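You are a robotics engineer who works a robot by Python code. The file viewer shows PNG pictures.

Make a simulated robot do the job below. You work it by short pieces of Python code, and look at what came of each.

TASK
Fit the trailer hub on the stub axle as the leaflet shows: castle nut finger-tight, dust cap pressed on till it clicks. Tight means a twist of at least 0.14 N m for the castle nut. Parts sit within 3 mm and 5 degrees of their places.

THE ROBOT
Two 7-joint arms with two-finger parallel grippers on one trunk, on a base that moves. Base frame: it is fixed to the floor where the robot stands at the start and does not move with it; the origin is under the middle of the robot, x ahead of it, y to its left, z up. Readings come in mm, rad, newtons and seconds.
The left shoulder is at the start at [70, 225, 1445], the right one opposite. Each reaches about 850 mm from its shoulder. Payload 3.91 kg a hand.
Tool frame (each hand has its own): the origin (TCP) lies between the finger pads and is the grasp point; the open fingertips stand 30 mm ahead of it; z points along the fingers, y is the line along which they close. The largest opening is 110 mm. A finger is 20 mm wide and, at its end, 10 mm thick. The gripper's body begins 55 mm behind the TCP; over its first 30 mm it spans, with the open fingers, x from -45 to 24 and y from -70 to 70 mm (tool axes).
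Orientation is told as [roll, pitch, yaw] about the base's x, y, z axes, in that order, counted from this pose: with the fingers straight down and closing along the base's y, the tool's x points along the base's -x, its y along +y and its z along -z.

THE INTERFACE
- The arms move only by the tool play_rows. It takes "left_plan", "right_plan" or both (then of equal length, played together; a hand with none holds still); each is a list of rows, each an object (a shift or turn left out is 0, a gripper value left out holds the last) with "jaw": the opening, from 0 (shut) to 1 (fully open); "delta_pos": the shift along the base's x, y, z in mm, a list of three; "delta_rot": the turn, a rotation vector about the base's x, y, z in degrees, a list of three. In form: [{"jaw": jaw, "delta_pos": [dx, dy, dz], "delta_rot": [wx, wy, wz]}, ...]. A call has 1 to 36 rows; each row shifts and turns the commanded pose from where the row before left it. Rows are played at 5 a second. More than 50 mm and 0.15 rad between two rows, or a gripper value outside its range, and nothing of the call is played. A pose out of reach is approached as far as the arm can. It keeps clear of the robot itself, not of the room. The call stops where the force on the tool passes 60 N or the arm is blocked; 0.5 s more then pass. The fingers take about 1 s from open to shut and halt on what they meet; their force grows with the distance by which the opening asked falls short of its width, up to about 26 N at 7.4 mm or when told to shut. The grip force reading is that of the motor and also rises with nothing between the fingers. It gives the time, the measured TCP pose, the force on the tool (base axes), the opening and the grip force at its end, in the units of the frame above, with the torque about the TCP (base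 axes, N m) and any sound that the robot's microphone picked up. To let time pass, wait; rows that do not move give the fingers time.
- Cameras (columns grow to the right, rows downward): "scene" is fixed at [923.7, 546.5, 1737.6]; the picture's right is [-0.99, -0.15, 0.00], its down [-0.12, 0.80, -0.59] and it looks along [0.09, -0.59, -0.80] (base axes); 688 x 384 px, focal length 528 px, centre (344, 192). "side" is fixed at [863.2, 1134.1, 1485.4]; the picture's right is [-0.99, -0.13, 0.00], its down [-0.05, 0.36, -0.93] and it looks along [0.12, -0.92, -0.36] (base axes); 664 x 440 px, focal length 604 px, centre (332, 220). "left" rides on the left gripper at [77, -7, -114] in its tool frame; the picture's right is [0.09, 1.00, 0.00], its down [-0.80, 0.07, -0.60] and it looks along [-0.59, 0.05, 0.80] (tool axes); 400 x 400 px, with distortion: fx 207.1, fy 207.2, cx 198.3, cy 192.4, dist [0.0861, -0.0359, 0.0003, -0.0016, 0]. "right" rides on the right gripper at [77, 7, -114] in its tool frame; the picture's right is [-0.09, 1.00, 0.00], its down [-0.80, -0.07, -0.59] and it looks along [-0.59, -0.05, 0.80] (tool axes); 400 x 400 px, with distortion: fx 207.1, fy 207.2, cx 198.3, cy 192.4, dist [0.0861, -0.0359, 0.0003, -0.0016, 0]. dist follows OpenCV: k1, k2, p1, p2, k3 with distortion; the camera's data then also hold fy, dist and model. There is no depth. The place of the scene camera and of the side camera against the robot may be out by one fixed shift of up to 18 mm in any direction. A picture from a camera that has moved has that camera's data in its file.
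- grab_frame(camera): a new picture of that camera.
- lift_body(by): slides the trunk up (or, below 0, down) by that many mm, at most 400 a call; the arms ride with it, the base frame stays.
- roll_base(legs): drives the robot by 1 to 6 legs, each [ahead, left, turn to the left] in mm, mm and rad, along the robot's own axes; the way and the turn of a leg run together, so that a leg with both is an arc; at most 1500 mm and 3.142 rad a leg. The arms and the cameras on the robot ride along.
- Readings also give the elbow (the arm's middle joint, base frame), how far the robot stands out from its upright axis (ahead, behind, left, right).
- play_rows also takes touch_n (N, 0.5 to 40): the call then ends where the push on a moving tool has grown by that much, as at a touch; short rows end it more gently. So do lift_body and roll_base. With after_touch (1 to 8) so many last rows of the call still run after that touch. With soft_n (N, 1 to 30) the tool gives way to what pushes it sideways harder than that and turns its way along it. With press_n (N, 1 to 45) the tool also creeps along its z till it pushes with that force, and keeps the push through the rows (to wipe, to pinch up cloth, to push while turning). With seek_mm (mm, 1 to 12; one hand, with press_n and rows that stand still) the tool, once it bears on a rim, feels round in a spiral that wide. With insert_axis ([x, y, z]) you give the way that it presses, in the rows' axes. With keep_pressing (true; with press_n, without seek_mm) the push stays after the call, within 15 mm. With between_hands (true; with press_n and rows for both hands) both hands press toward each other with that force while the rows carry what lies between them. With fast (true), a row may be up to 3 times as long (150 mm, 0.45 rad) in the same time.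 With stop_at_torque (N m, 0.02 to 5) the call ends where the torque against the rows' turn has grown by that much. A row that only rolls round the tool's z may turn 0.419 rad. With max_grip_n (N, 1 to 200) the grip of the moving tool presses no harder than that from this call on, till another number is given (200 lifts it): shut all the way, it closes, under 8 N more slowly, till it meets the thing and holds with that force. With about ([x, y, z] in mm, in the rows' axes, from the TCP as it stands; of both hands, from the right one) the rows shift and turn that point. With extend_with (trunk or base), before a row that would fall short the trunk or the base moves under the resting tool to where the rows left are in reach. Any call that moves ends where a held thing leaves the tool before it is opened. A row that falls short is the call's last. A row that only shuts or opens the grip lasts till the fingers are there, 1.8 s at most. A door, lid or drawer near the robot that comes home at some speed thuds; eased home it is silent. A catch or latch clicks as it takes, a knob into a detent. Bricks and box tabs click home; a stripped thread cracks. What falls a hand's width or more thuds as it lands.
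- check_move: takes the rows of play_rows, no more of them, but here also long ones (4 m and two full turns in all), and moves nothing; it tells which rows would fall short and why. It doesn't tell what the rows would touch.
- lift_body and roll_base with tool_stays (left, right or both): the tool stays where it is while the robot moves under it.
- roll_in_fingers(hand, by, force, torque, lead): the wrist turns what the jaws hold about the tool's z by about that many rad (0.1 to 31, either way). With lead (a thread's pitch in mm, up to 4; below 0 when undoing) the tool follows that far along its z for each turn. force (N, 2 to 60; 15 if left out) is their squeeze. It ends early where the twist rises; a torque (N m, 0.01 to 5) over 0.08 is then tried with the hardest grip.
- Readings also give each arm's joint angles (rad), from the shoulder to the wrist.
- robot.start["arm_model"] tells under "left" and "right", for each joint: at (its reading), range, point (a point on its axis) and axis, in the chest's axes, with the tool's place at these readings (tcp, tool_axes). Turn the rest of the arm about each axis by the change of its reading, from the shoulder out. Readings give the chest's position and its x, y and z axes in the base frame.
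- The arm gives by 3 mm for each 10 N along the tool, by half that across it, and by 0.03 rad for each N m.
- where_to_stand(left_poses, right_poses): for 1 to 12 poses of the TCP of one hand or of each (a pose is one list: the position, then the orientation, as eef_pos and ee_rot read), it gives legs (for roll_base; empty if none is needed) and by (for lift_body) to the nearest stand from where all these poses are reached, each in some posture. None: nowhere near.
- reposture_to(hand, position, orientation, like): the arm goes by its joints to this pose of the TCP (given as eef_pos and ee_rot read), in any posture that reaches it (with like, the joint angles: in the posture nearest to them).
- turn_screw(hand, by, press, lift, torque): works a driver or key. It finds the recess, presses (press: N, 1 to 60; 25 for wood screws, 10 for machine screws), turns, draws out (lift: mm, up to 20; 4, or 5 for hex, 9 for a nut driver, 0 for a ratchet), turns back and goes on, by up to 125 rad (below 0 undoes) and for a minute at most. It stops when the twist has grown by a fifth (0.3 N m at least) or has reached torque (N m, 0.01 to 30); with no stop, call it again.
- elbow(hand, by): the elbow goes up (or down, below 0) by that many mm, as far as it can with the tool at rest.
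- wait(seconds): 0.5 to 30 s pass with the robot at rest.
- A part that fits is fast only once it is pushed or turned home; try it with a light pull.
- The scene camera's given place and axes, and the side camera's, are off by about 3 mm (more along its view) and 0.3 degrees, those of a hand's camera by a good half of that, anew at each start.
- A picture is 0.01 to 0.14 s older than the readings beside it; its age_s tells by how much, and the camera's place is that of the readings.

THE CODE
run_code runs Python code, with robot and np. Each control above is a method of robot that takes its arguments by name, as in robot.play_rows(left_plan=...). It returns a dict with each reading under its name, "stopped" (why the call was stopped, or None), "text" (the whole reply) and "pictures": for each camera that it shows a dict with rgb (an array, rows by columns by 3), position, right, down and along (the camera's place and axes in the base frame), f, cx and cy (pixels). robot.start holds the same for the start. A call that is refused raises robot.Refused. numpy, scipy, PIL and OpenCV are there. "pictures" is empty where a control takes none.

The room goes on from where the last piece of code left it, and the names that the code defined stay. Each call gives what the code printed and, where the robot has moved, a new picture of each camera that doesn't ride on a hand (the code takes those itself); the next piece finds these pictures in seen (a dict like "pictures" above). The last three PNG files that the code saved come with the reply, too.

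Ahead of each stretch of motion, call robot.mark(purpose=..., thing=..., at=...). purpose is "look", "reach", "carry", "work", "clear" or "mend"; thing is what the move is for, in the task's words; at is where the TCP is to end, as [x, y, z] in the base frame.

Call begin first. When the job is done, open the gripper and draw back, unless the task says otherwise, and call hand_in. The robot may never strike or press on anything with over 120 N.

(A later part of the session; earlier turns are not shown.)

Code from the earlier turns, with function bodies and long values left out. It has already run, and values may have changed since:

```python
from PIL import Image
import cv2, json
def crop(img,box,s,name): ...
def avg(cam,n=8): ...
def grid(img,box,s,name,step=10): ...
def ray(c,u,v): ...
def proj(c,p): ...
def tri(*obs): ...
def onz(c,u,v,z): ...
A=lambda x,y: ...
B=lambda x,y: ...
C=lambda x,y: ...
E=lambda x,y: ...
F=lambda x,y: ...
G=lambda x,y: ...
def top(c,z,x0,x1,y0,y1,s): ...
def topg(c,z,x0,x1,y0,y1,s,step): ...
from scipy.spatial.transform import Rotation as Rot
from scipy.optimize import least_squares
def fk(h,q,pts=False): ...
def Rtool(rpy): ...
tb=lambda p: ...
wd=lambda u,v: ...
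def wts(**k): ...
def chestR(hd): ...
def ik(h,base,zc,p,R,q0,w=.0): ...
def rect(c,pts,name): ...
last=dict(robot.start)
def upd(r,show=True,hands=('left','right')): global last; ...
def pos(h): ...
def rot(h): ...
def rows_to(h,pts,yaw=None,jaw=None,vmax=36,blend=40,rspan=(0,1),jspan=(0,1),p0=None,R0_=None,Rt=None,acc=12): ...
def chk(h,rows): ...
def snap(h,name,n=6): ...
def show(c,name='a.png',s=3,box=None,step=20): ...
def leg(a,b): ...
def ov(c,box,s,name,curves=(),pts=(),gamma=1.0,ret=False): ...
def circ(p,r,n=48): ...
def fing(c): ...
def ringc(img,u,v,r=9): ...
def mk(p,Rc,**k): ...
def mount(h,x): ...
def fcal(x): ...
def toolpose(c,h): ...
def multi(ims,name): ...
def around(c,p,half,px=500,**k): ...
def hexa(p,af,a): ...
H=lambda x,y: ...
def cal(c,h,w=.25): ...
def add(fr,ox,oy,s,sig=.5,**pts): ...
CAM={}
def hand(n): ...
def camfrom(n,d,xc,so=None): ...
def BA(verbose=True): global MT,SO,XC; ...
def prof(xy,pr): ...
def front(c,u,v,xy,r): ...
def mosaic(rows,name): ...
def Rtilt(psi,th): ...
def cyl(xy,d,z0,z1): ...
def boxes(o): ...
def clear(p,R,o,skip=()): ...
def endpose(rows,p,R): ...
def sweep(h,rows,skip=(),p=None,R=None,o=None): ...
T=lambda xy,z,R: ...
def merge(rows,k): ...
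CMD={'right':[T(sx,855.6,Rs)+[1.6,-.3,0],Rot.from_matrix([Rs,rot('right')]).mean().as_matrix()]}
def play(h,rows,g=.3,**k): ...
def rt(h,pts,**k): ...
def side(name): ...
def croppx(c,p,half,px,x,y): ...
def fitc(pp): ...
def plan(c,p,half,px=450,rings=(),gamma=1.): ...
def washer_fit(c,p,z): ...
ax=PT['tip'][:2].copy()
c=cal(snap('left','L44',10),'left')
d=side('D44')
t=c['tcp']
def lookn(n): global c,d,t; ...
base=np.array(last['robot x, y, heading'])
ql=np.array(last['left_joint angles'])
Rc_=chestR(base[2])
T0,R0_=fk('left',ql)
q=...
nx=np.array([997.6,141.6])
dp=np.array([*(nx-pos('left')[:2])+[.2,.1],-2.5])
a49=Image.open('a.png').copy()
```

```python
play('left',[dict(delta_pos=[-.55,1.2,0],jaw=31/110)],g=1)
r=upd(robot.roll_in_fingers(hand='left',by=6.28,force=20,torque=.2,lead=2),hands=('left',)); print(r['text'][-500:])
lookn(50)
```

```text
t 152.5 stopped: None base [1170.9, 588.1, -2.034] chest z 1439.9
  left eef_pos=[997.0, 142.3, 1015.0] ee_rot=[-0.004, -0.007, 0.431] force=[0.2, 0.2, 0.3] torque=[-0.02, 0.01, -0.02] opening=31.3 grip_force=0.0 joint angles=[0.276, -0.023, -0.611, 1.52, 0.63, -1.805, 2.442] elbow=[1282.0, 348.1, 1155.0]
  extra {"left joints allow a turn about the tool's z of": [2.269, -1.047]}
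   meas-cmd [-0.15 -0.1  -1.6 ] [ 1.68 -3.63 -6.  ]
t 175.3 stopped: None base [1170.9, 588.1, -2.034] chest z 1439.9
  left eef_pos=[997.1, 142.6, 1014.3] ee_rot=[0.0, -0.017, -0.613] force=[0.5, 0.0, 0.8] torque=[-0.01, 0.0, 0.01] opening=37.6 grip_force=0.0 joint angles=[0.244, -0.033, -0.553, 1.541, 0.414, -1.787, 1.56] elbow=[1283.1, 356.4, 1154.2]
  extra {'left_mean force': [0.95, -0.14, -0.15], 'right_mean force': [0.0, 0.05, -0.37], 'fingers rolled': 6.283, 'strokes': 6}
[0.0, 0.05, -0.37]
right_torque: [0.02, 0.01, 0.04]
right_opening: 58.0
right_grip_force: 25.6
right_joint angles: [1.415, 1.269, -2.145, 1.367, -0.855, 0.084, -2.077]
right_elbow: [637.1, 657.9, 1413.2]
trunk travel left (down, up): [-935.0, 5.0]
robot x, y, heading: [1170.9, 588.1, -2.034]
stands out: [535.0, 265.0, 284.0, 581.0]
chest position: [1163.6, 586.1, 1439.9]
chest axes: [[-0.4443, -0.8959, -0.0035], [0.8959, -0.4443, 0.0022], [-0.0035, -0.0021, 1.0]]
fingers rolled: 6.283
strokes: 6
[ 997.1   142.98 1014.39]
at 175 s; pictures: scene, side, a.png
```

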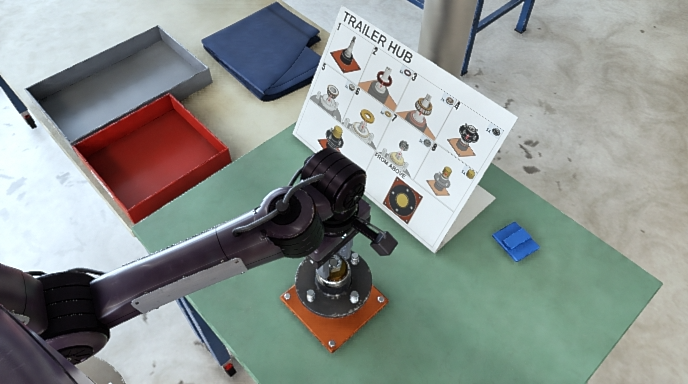

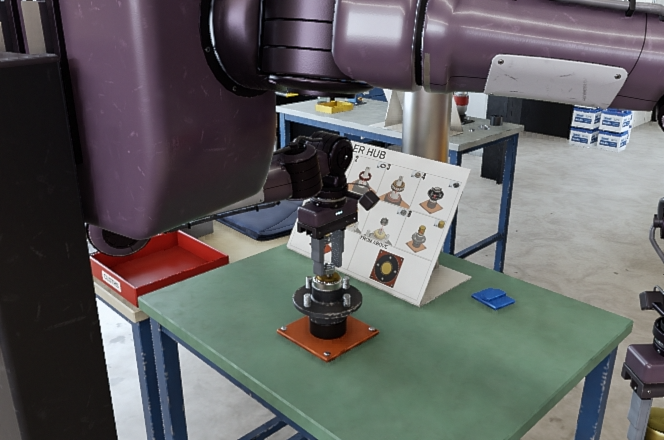

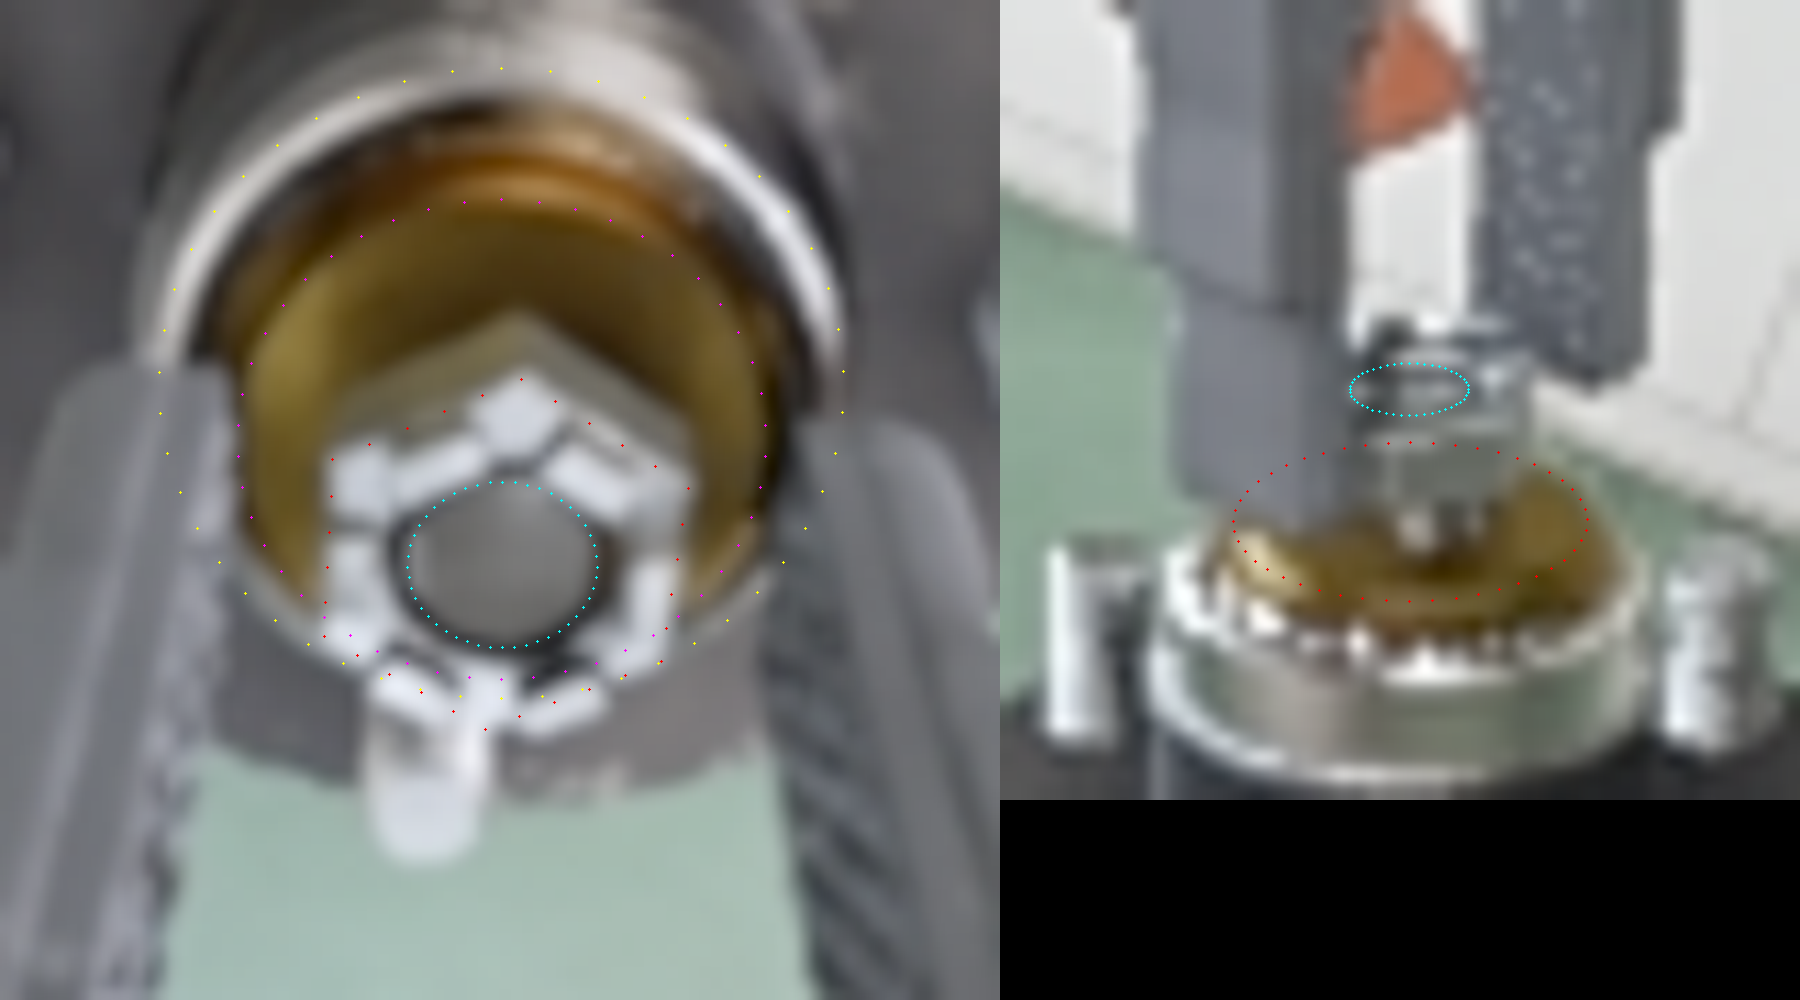

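```python
def turnrows(deg,step=22):
    n=int(np.ceil((abs(deg)-16)/step)); s=np.sign(deg)
    return [dict(delta_rot=[0,0,float(s*a)]) for a in [8]+[(abs(deg)-16)/n]*n+[8]]
def big(deg): n=int(round(abs(deg)/30)); return [dict(delta_rot=[0,0,deg/n]) for i in range(n)]
chk('left',big(120)+big(-180)+big(180)+big(-180))
chk('left',big(60)+big(-180))
```

```text
22 rows: every row is in reach
8 rows: left hand would fall short: row 8 (row 8: the arm would meet the robot's body; short by 0.0 mm and 0.506 rad; another posture of the arm reaches the last pose; with extend_with the robot looks for a place from which the rows are in reach)
at 175 s; pictures: scene, side
```

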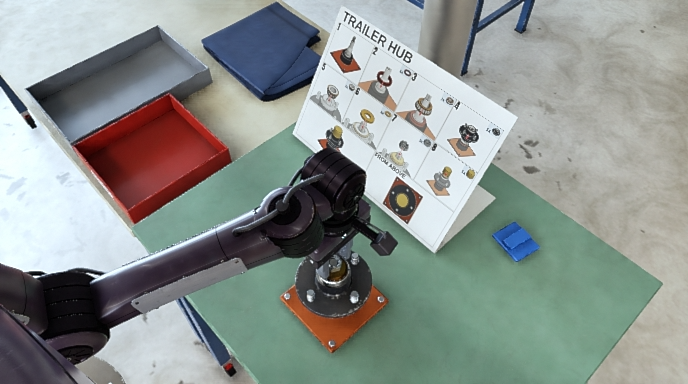

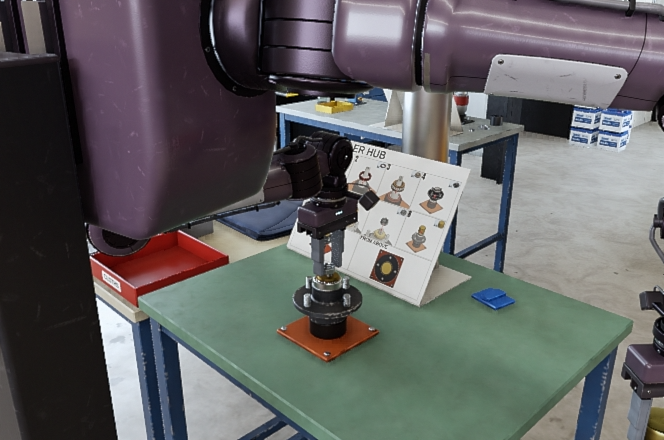

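```python
CMD['left']=[pos('left'),rot('left')]
rw=turnrows(120); w=Rot.from_matrix(Rtool([0,0,last['left_ee_rot'][2]])@rot('left').T).as_rotvec(degrees=True)*.75
rw[0]['delta_rot']=(np.array(rw[0]['delta_rot'])+w).tolist(); rw[0]['delta_pos']=[0,0,.5]
play('left',rw,g=.5); lookn(51); Image.open('a.png').copy().save('b.png')
if abs(last['left_ee_rot'][2]-1.481)<.04 and np.linalg.norm(pos('left')[:2]-[997.1,142.6])<2:
    rw=turnrows(-180,20.5); rw[0]['delta_pos']=[0,0,-.5]; rw[-1]['delta_pos']=[0,0,-.3]
    play('left',[dict(jaw=0)],g=0)
    play('left',rw,stop_at_torque=.2,g=0)
    lookn(52)
```

```text
t 177.4 stopped: None base [1170.9, 588.1, -2.034] chest z 1439.9
  left eef_pos=[998.5, 143.3, 1013.6] ee_rot=[0.0, 0.004, 1.484] force=[0.0, 0.2, 0.1] torque=[-0.02, 0.03, -0.02] opening=37.6 grip_force=0.1 joint angles=[0.431, 0.016, -0.833, 1.377, 1.302, -1.904, 3.009] elbow=[1269.2, 306.3, 1173.7]
  extra {"left joints allow a turn about the tool's z of": [3.491, 0.0]}
   meas-cmd [ 1.4  0.7 -1.2] [-8.34 -0.16  2.61]
[ 998.44  143.37 1013.76]
t 178.1 stopped: None base [1170.9, 588.1, -2.034] chest z 1439.9
  left eef_pos=[997.0, 141.6, 1014.4] ee_rot=[-0.002, 0.002, 1.484] force=[1.0, -0.1, 0.9] torque=[0.03, -0.04, -0.01] opening=23.3 grip_force=26.4 joint angles=[0.435, 0.014, -0.833, 1.374, 1.3, -1.904, 3.011] elbow=[1269.6, 308.7, 1171.4]
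  extra {'left_mean force': [0.26, 0.07, 0.13], 'right_mean force': [0.27, -0.07, -0.31], "left joints allow a turn about the tool's z of": [3.491, 0.0]}
   meas-cmd [-0.8  -1.35  0.2 ] [-2.35 -2.24  1.31]
t 180.5 stopped: None base [1170.9, 588.1, -2.034] chest z 1439.9
  left eef_pos=[997.9, 142.3, 1012.7] ee_rot=[-0.003, 0.002, -1.663] force=[-1.1, 1.7, -0.2] torque=[0.01, 0.04, 0.01] opening=23.5 grip_force=26.0 joint angles=[0.195, -0.087, -0.407, 1.562, 0.005, -1.77, 0.777] elbow=[1277.0, 373.6, 1150.4]
  extra {"left joints allow a turn about the tool's z of": [0.349, -3.142]}
   meas-cmd [ 0.1  -0.65 -0.7 ] [ 2.45  3.23 -4.1 ]
[ 998.03  142.26 1012.9 ]
at 180 s; pictures: scene, side, b.png, a.png
```

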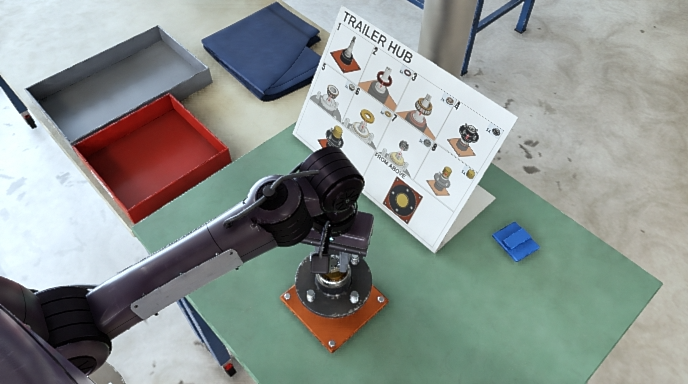

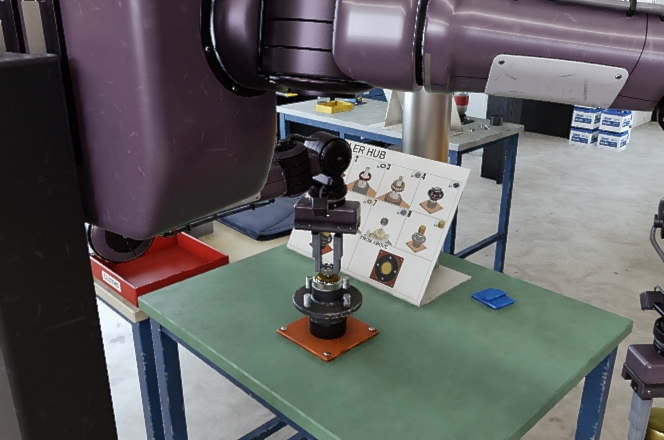

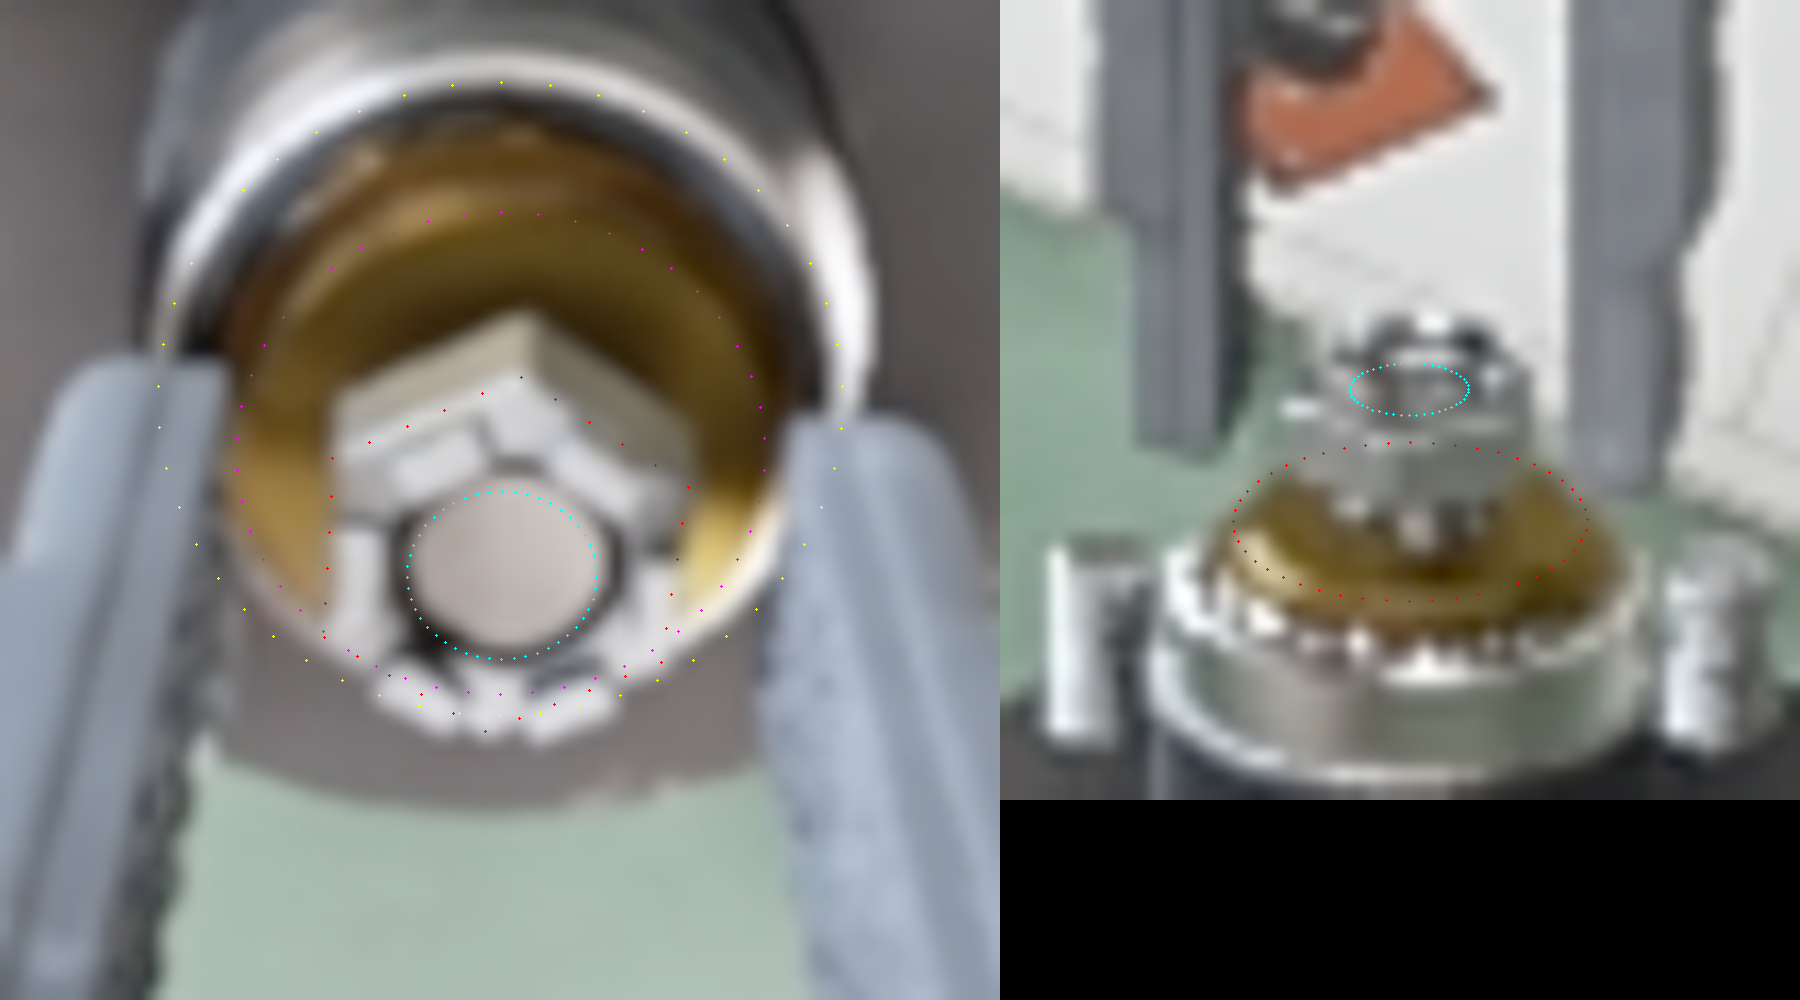

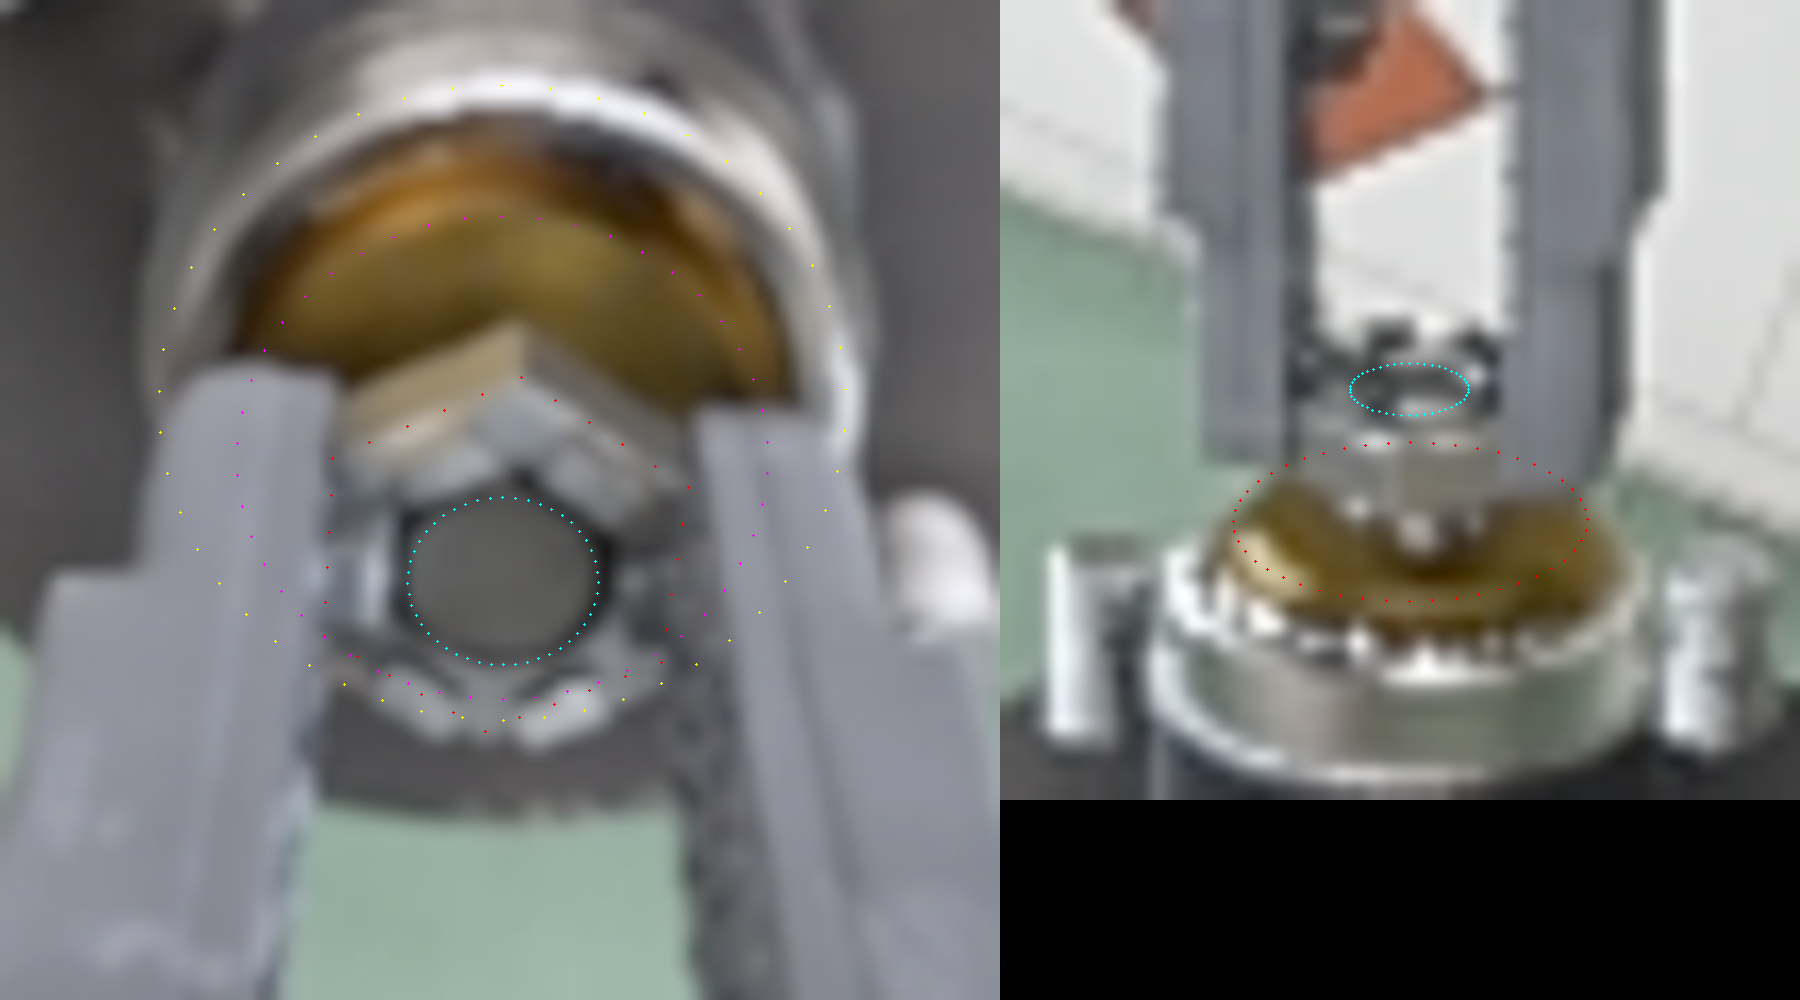

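```python
def quiet(h,rows,**k):
    r=upd(robot.play_rows(**{h+'_plan':rows},**k),show=False); CMD[h]=list(endpose(rows,*CMD[h]))
    ex={a:b for a,b in r.items() if a not in robot.start and 'mean' not in a and 'allow' not in a}
    return r,ex
def stroke(dz,step=20.5,tq=.2):
    r,ex=quiet('left',[dict(jaw=35/110)]+turnrows(180,23.5)+[dict(jaw=0)])
    if r['stopped'] or ex or not 21<r['left_opening']<25.5: print('back:',r['stopped'],ex,r['left_opening'],r['left_ee_rot']); return False
    rw=turnrows(-180,step); rw[0]['delta_pos']=[0,0,-dz*.6]; rw[-1]['delta_pos']=[0,0,-dz*.4]
    r,ex=quiet('left',rw,stop_at_torque=tq)
    print(r['time'],r['stopped'],ex,r['left_eef_pos'],r['left_ee_rot'],r['left_force'],r['left_torque'],r['left_opening'])
    return not(r['stopped'] or ex)
for i in range(4):
    if not stroke(.9): break
lookn(53)
```

```text
186.4 None {} [997.9, 142.7, 1012.2] [-0.002, 0.005, -1.668] [1.0, 1.6, -0.8] [-0.02, 0.06, 0.02] 23.2
192.2 None {} [998.6, 141.0, 1013.9] [-0.001, -0.001, -1.661] [2.9, -2.8, 1.1] [0.04, 0.0, -0.03] 23.3
198.6 None {} [997.4, 141.0, 1011.6] [-0.001, -0.002, -1.669] [0.7, -2.7, 0.0] [-0.04, 0.05, 0.03] 23.2
204.3 None {} [997.1, 142.2, 1010.1] [-0.003, 0.0, -1.666] [0.2, -2.6, 1.7] [-0.06, -0.04, 0.04] 23.3
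[ 997.23  142.3  1009.78]
at 204 s; pictures: scene, side, a.png
```

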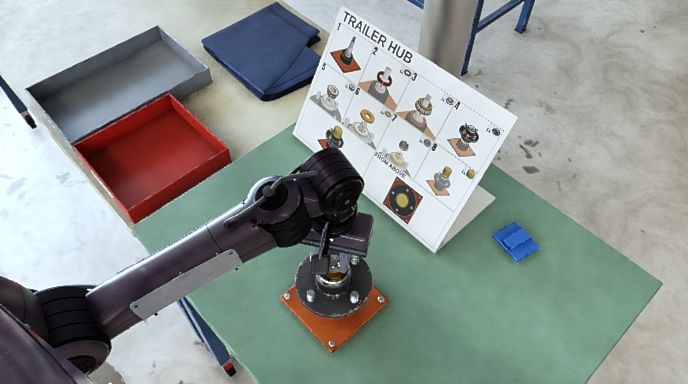

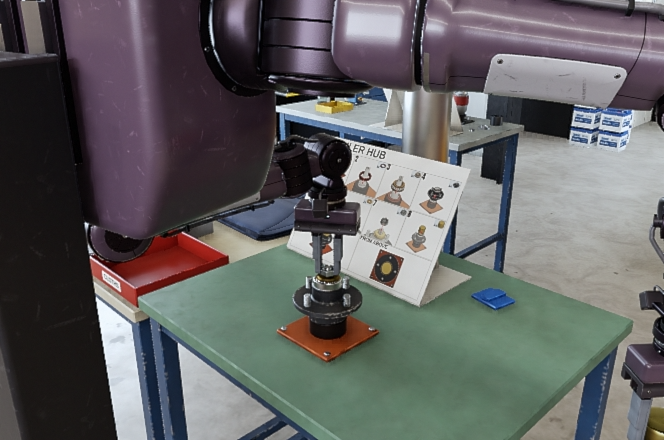

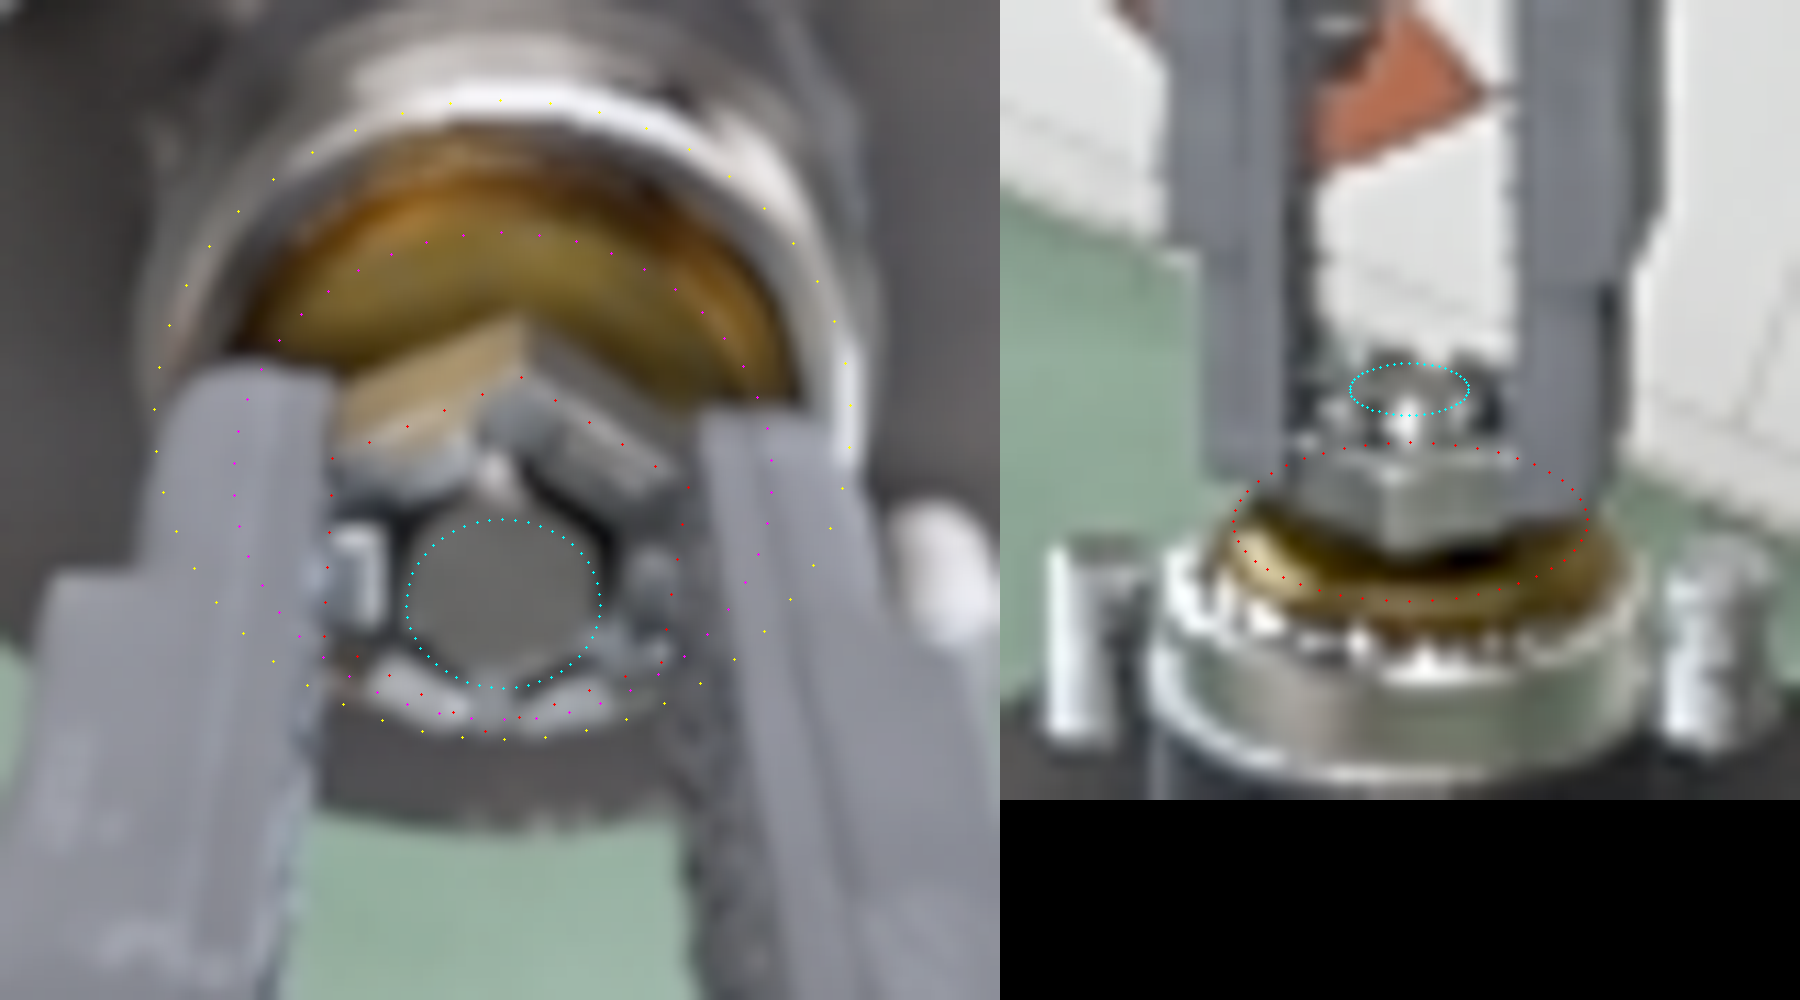

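```python
for i,(dz_,st_) in enumerate(((.7,20.5),(.7,12),(.6,10),(.4,10))):
    if not stroke(dz_,st_): break
lookn(54)
```

```text
210.3 None {} [997.4, 142.2, 1006.8] [0.0, -0.001, -1.659] [1.8, -1.6, -1.2] [-0.03, 0.02, 0.03] 23.4
217.7 None {} [997.0, 142.1, 1008.0] [-0.002, 0.0, -1.664] [2.0, 2.2, -0.2] [-0.02, 0.04, 0.06] 23.2
222.9 stopped in row 7 (left hand): the torque grew by the amount asked; the commanded pose is now the measured one {'stopped in row 7 (left hand)': 'the torque grew by the amount asked; the commanded pose is now the measured one'} [997.0, 141.5, 1008.5] [0.0, -0.001, 0.513] [2.3, 0.3, -0.8] [0.05, 0.02, -0.24] 23.4
[ 996.89  141.85 1008.7 ]
at 223 s; pictures: scene, side, a.png
```

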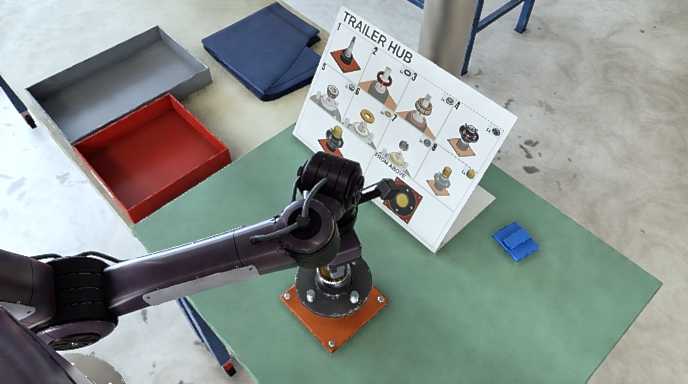

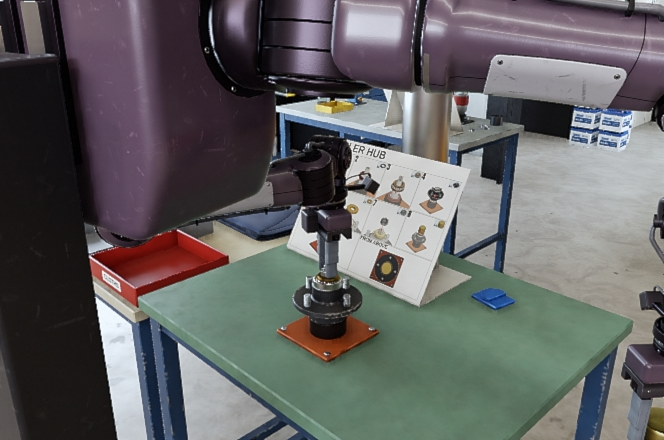

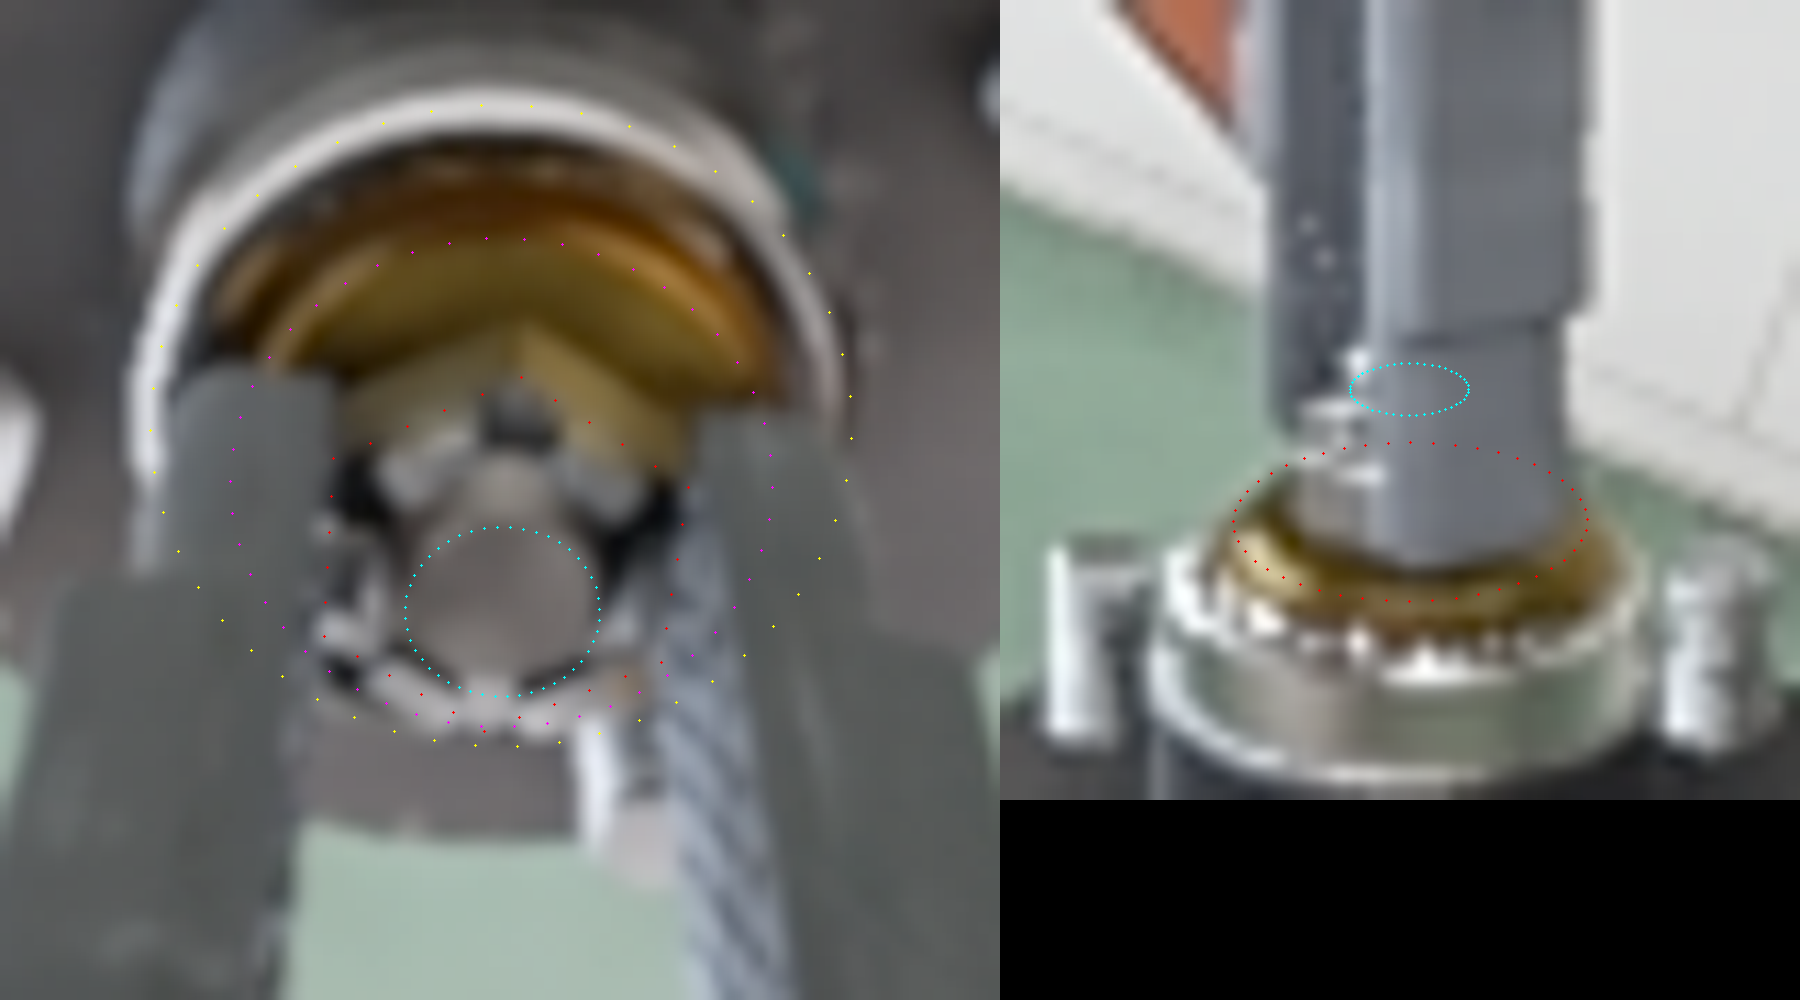

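```python
CMD['left']=[pos('left'),rot('left')]
for i in range(5):
    r,ex=quiet('left',[dict(delta_rot=[0,0,-.8]),dict(delta_rot=[0,0,-.8])])
    print(r['stopped'],ex,r['left_ee_rot'],r['left_force'],r['left_torque'],r['left_opening'])
    if r['left_torque'][2]>.22: break
```

```text
None {} [0.001, -0.002, 0.511] [1.8, 1.7, -0.3] [-0.05, 0.01, 0.25] 23.4
at 224 s; pictures: scene, side
```

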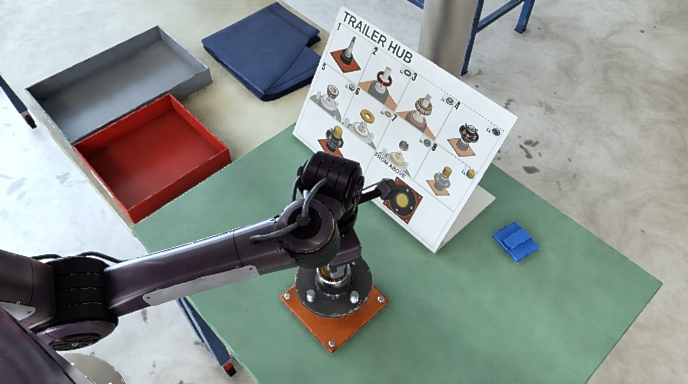

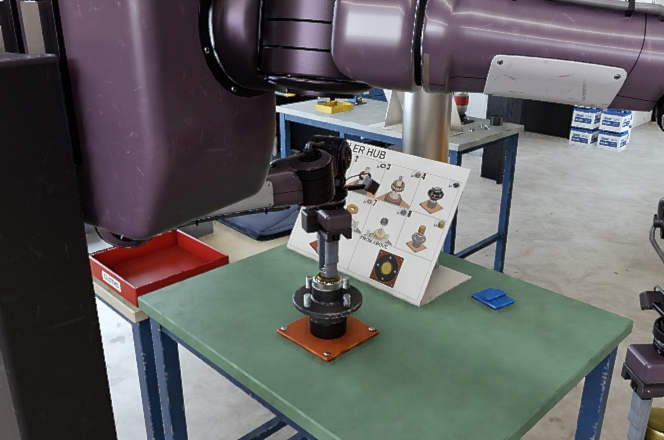

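```python
r=upd(robot.wait(seconds=.5),show=False); print(r['left_torque'],r['left_ee_rot'],r['left_force'])
Rc2=Rtilt(140,0); capT=np.array([2.6,0,37.1]); tc=ax-(Rc2@capT)[:2]
CMD['right']=[pos('right'),rot('right')]; CMD['left']=[pos('left'),rot('left')]
rl=rt('left',[[*pos('left')[:2],1062],[*wd(665,475),1062]],blend=[28],vmax=32,acc=10)
rr=rt('right',[[*wd(150,440),1052],[*tc,1056],[*tc,1020]],Rt=Rc2,blend=[120,20],vmax=34,acc=10)
rl=rl+[dict()]*(len(rr)-len(rl)); print(len(rl),len(rr))
print([round(np.linalg.norm(endpose(rl[:i],*CMD['left'])[0]-endpose(rr[:i],*CMD['right'])[0])) for i in range(len(rr)+1)])
print([(round(np.linalg.norm((q:=endpose(rr[:i+1],*CMD['right'])[0])[:2]-tc)),round(q[2]-37)) for i in range(len(rr))])
print(robot.check_move(left_plan=rl+[dict()],right_plan=rr+[dict(delta_pos=[0,0,-35])])['text'])
```

```text
[-0.08, 0.02, 0.26] [-0.001, -0.001, 0.509] [2.5, 1.3, -0.7]
22 22
[574, 569, 556, 540, 538, 537, 536, 535, 534, 534, 533, 526, 510, 483, 451, 419, 386, 354, 322, 289, 273, 274, 275]
[(564, 925), (550, 929), (526, 936), (495, 944), (463, 953), (432, 962), (401, 971), (370, 980), (339, 988), (307, 996), (276, 1002), (244, 1007), (212, 1011), (179, 1014), (147, 1016), (115, 1017), (82, 1018), (50, 1018), (17, 1019), (0, 1004), (0, 989), (0, 983)]
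every row is in reach
at 224 s; pictures: scene, side
```

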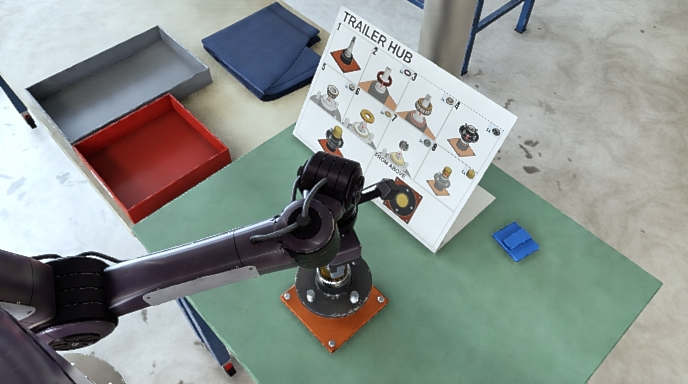

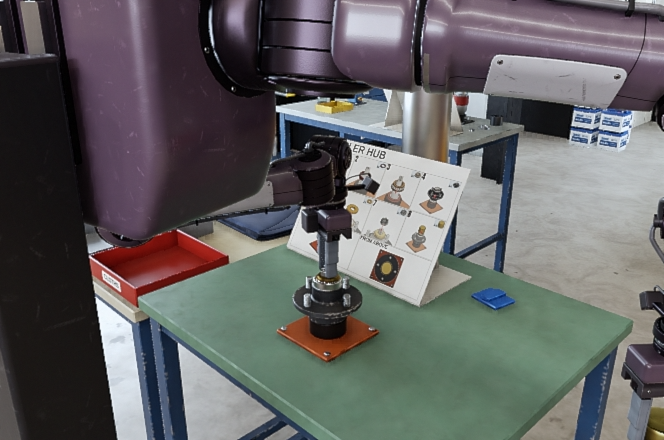

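```python
robot.mark(purpose='clear',thing='castle nut',at=[*wd(665,475),1062])
play('left',[dict(jaw=1.0)],g=.5)
lookn(55)
```

```text
t 225.3 stopped: None base [1170.9, 588.0, -2.034] chest z 1439.1
  left eef_pos=[997.1, 142.2, 1009.1] ee_rot=[-0.001, -0.003, 0.495] force=[-0.6, 1.1, 0.5] torque=[-0.01, -0.03, 0.0] opening=109.7 grip_force=0.0 joint angles=[0.323, -0.017, -0.682, 1.457, 0.901, -1.81, 2.302] elbow=[1275.2, 336.3, 1158.4]
  extra {'left_mean force': [0.89, 0.37, -0.01], 'right_mean force': [-0.02, -0.11, -0.35], "left joints allow a turn about the tool's z of": [2.618, -1.047]}
   meas-cmd [0.1 0.8 0.6] [  0.96  -1.75 -14.  ]
[ 997.16  142.36 1008.98]
at 225 s; pictures: scene, side, a.png
```

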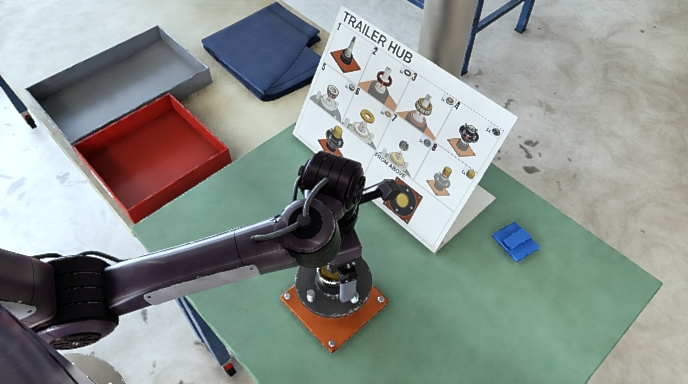

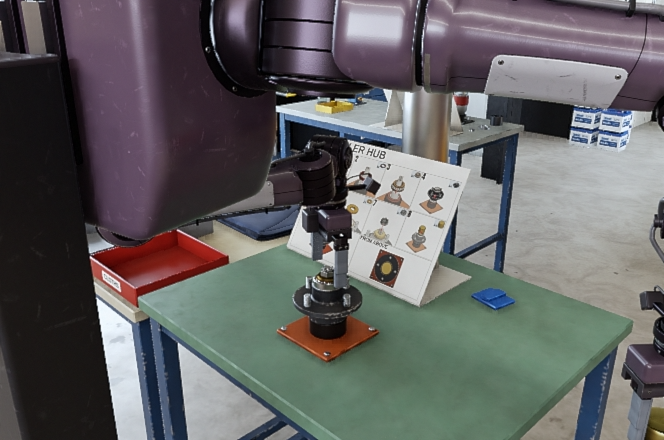

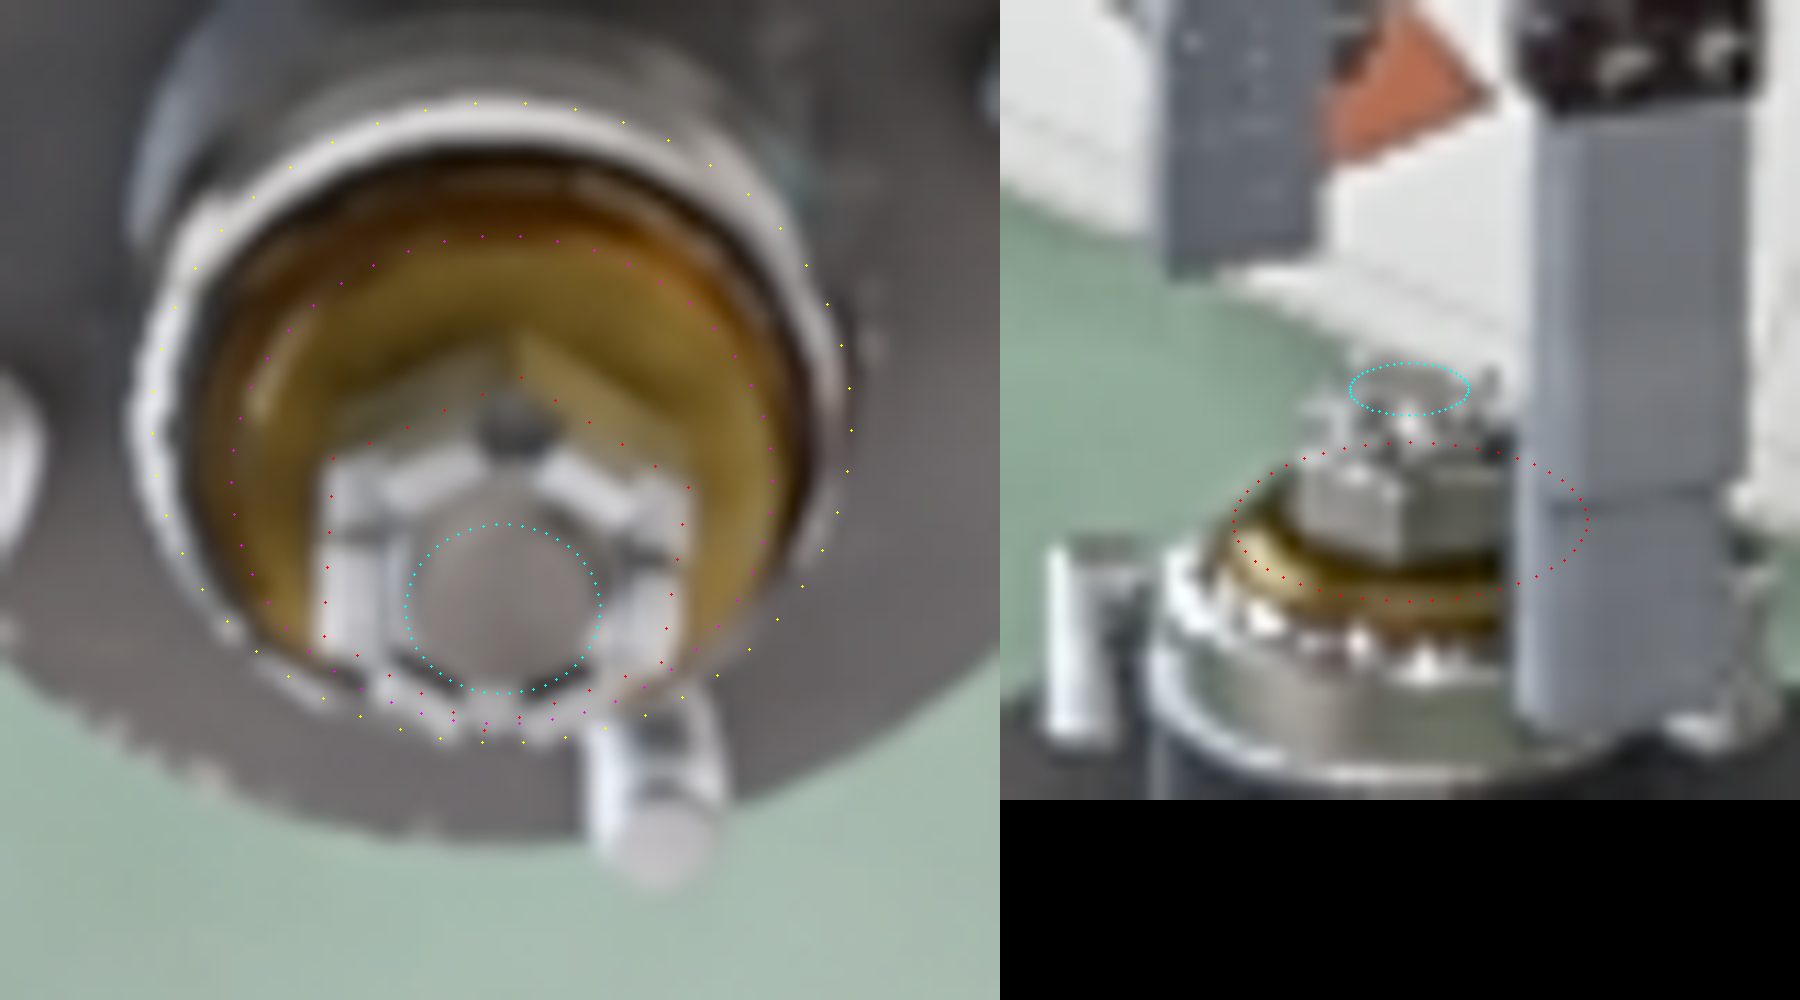

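```python
robot.mark(purpose='carry',thing='dust cap',at=[*tc,1005])
r=upd(robot.play_rows(left_plan=rl,right_plan=rr))
for h in('left','right'): CMD[h]=[pos(h),rot(h)]
def lookc(n):
    global c,d,t,pb,s_
    c=cal(snap('right','R%d'%n,8),'right'); d=side('D%d'%n); s_=dict(CAM['S0'],rgb=snap('scene','S%d'%n)['rgb']); t=c['tcp']; pb=t+c['R']@capT; print(t,pb)
    multi([around(c,t-[0,0,45],85,1000,curves=[circ(pb,29.5),circ([*ax,931.5],65),circ([*ax,957.5],28.5),circ([*ax,931.5],29),circ(pb+[0,0,36.8],27.5)],gamma=.7),around(d,[*ax,980],30,800,curves=[circ(pb,29.5),circ([*ax,957.5],28.5),circ(pb+[0,0,36.8],27.5)],gamma=.7)],'a.png')
lookc(56)
around(s_,[*ax,970],45,900,curves=[circ(pb,29.5),circ([*ax,931.5],65)],gamma=.7).save('b.png')
```

```text
t 230.9 stopped: None base [1170.9, 588.1, -2.034] chest z 1440.4
  left eef_pos=[1219.1, -11.0, 1063.3] ee_rot=[0.0, -0.003, 0.495] force=[-0.9, -0.1, -0.2] torque=[-0.01, 0.0, -0.04] opening=109.7 grip_force=0.0 joint angles=[0.316, 0.257, -0.145, 1.564, 0.815, -1.967, 1.815] elbow=[1356.2, 294.6, 1168.2]
  right eef_pos=[996.7, 144.9, 1021.2] ee_rot=[0.001, 0.004, 1.795] force=[0.2, -0.1, -1.1] torque=[0.02, 0.02, -0.02] opening=57.7 grip_force=25.7 joint angles=[1.4, 0.01, -1.866, 1.213, -1.229, -0.065, -1.037] elbow=[821.1, 355.0, 1383.2]
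  extra {"left joints allow a turn about the tool's z of": [1.745, -1.222], "right joints allow a turn about the tool's z of": [4.189, -2.443]}
[ 996.23  144.88 1020.84] [996.81 142.19 983.75]
at 231 s; pictures: scene, side, a.png, b.png
```

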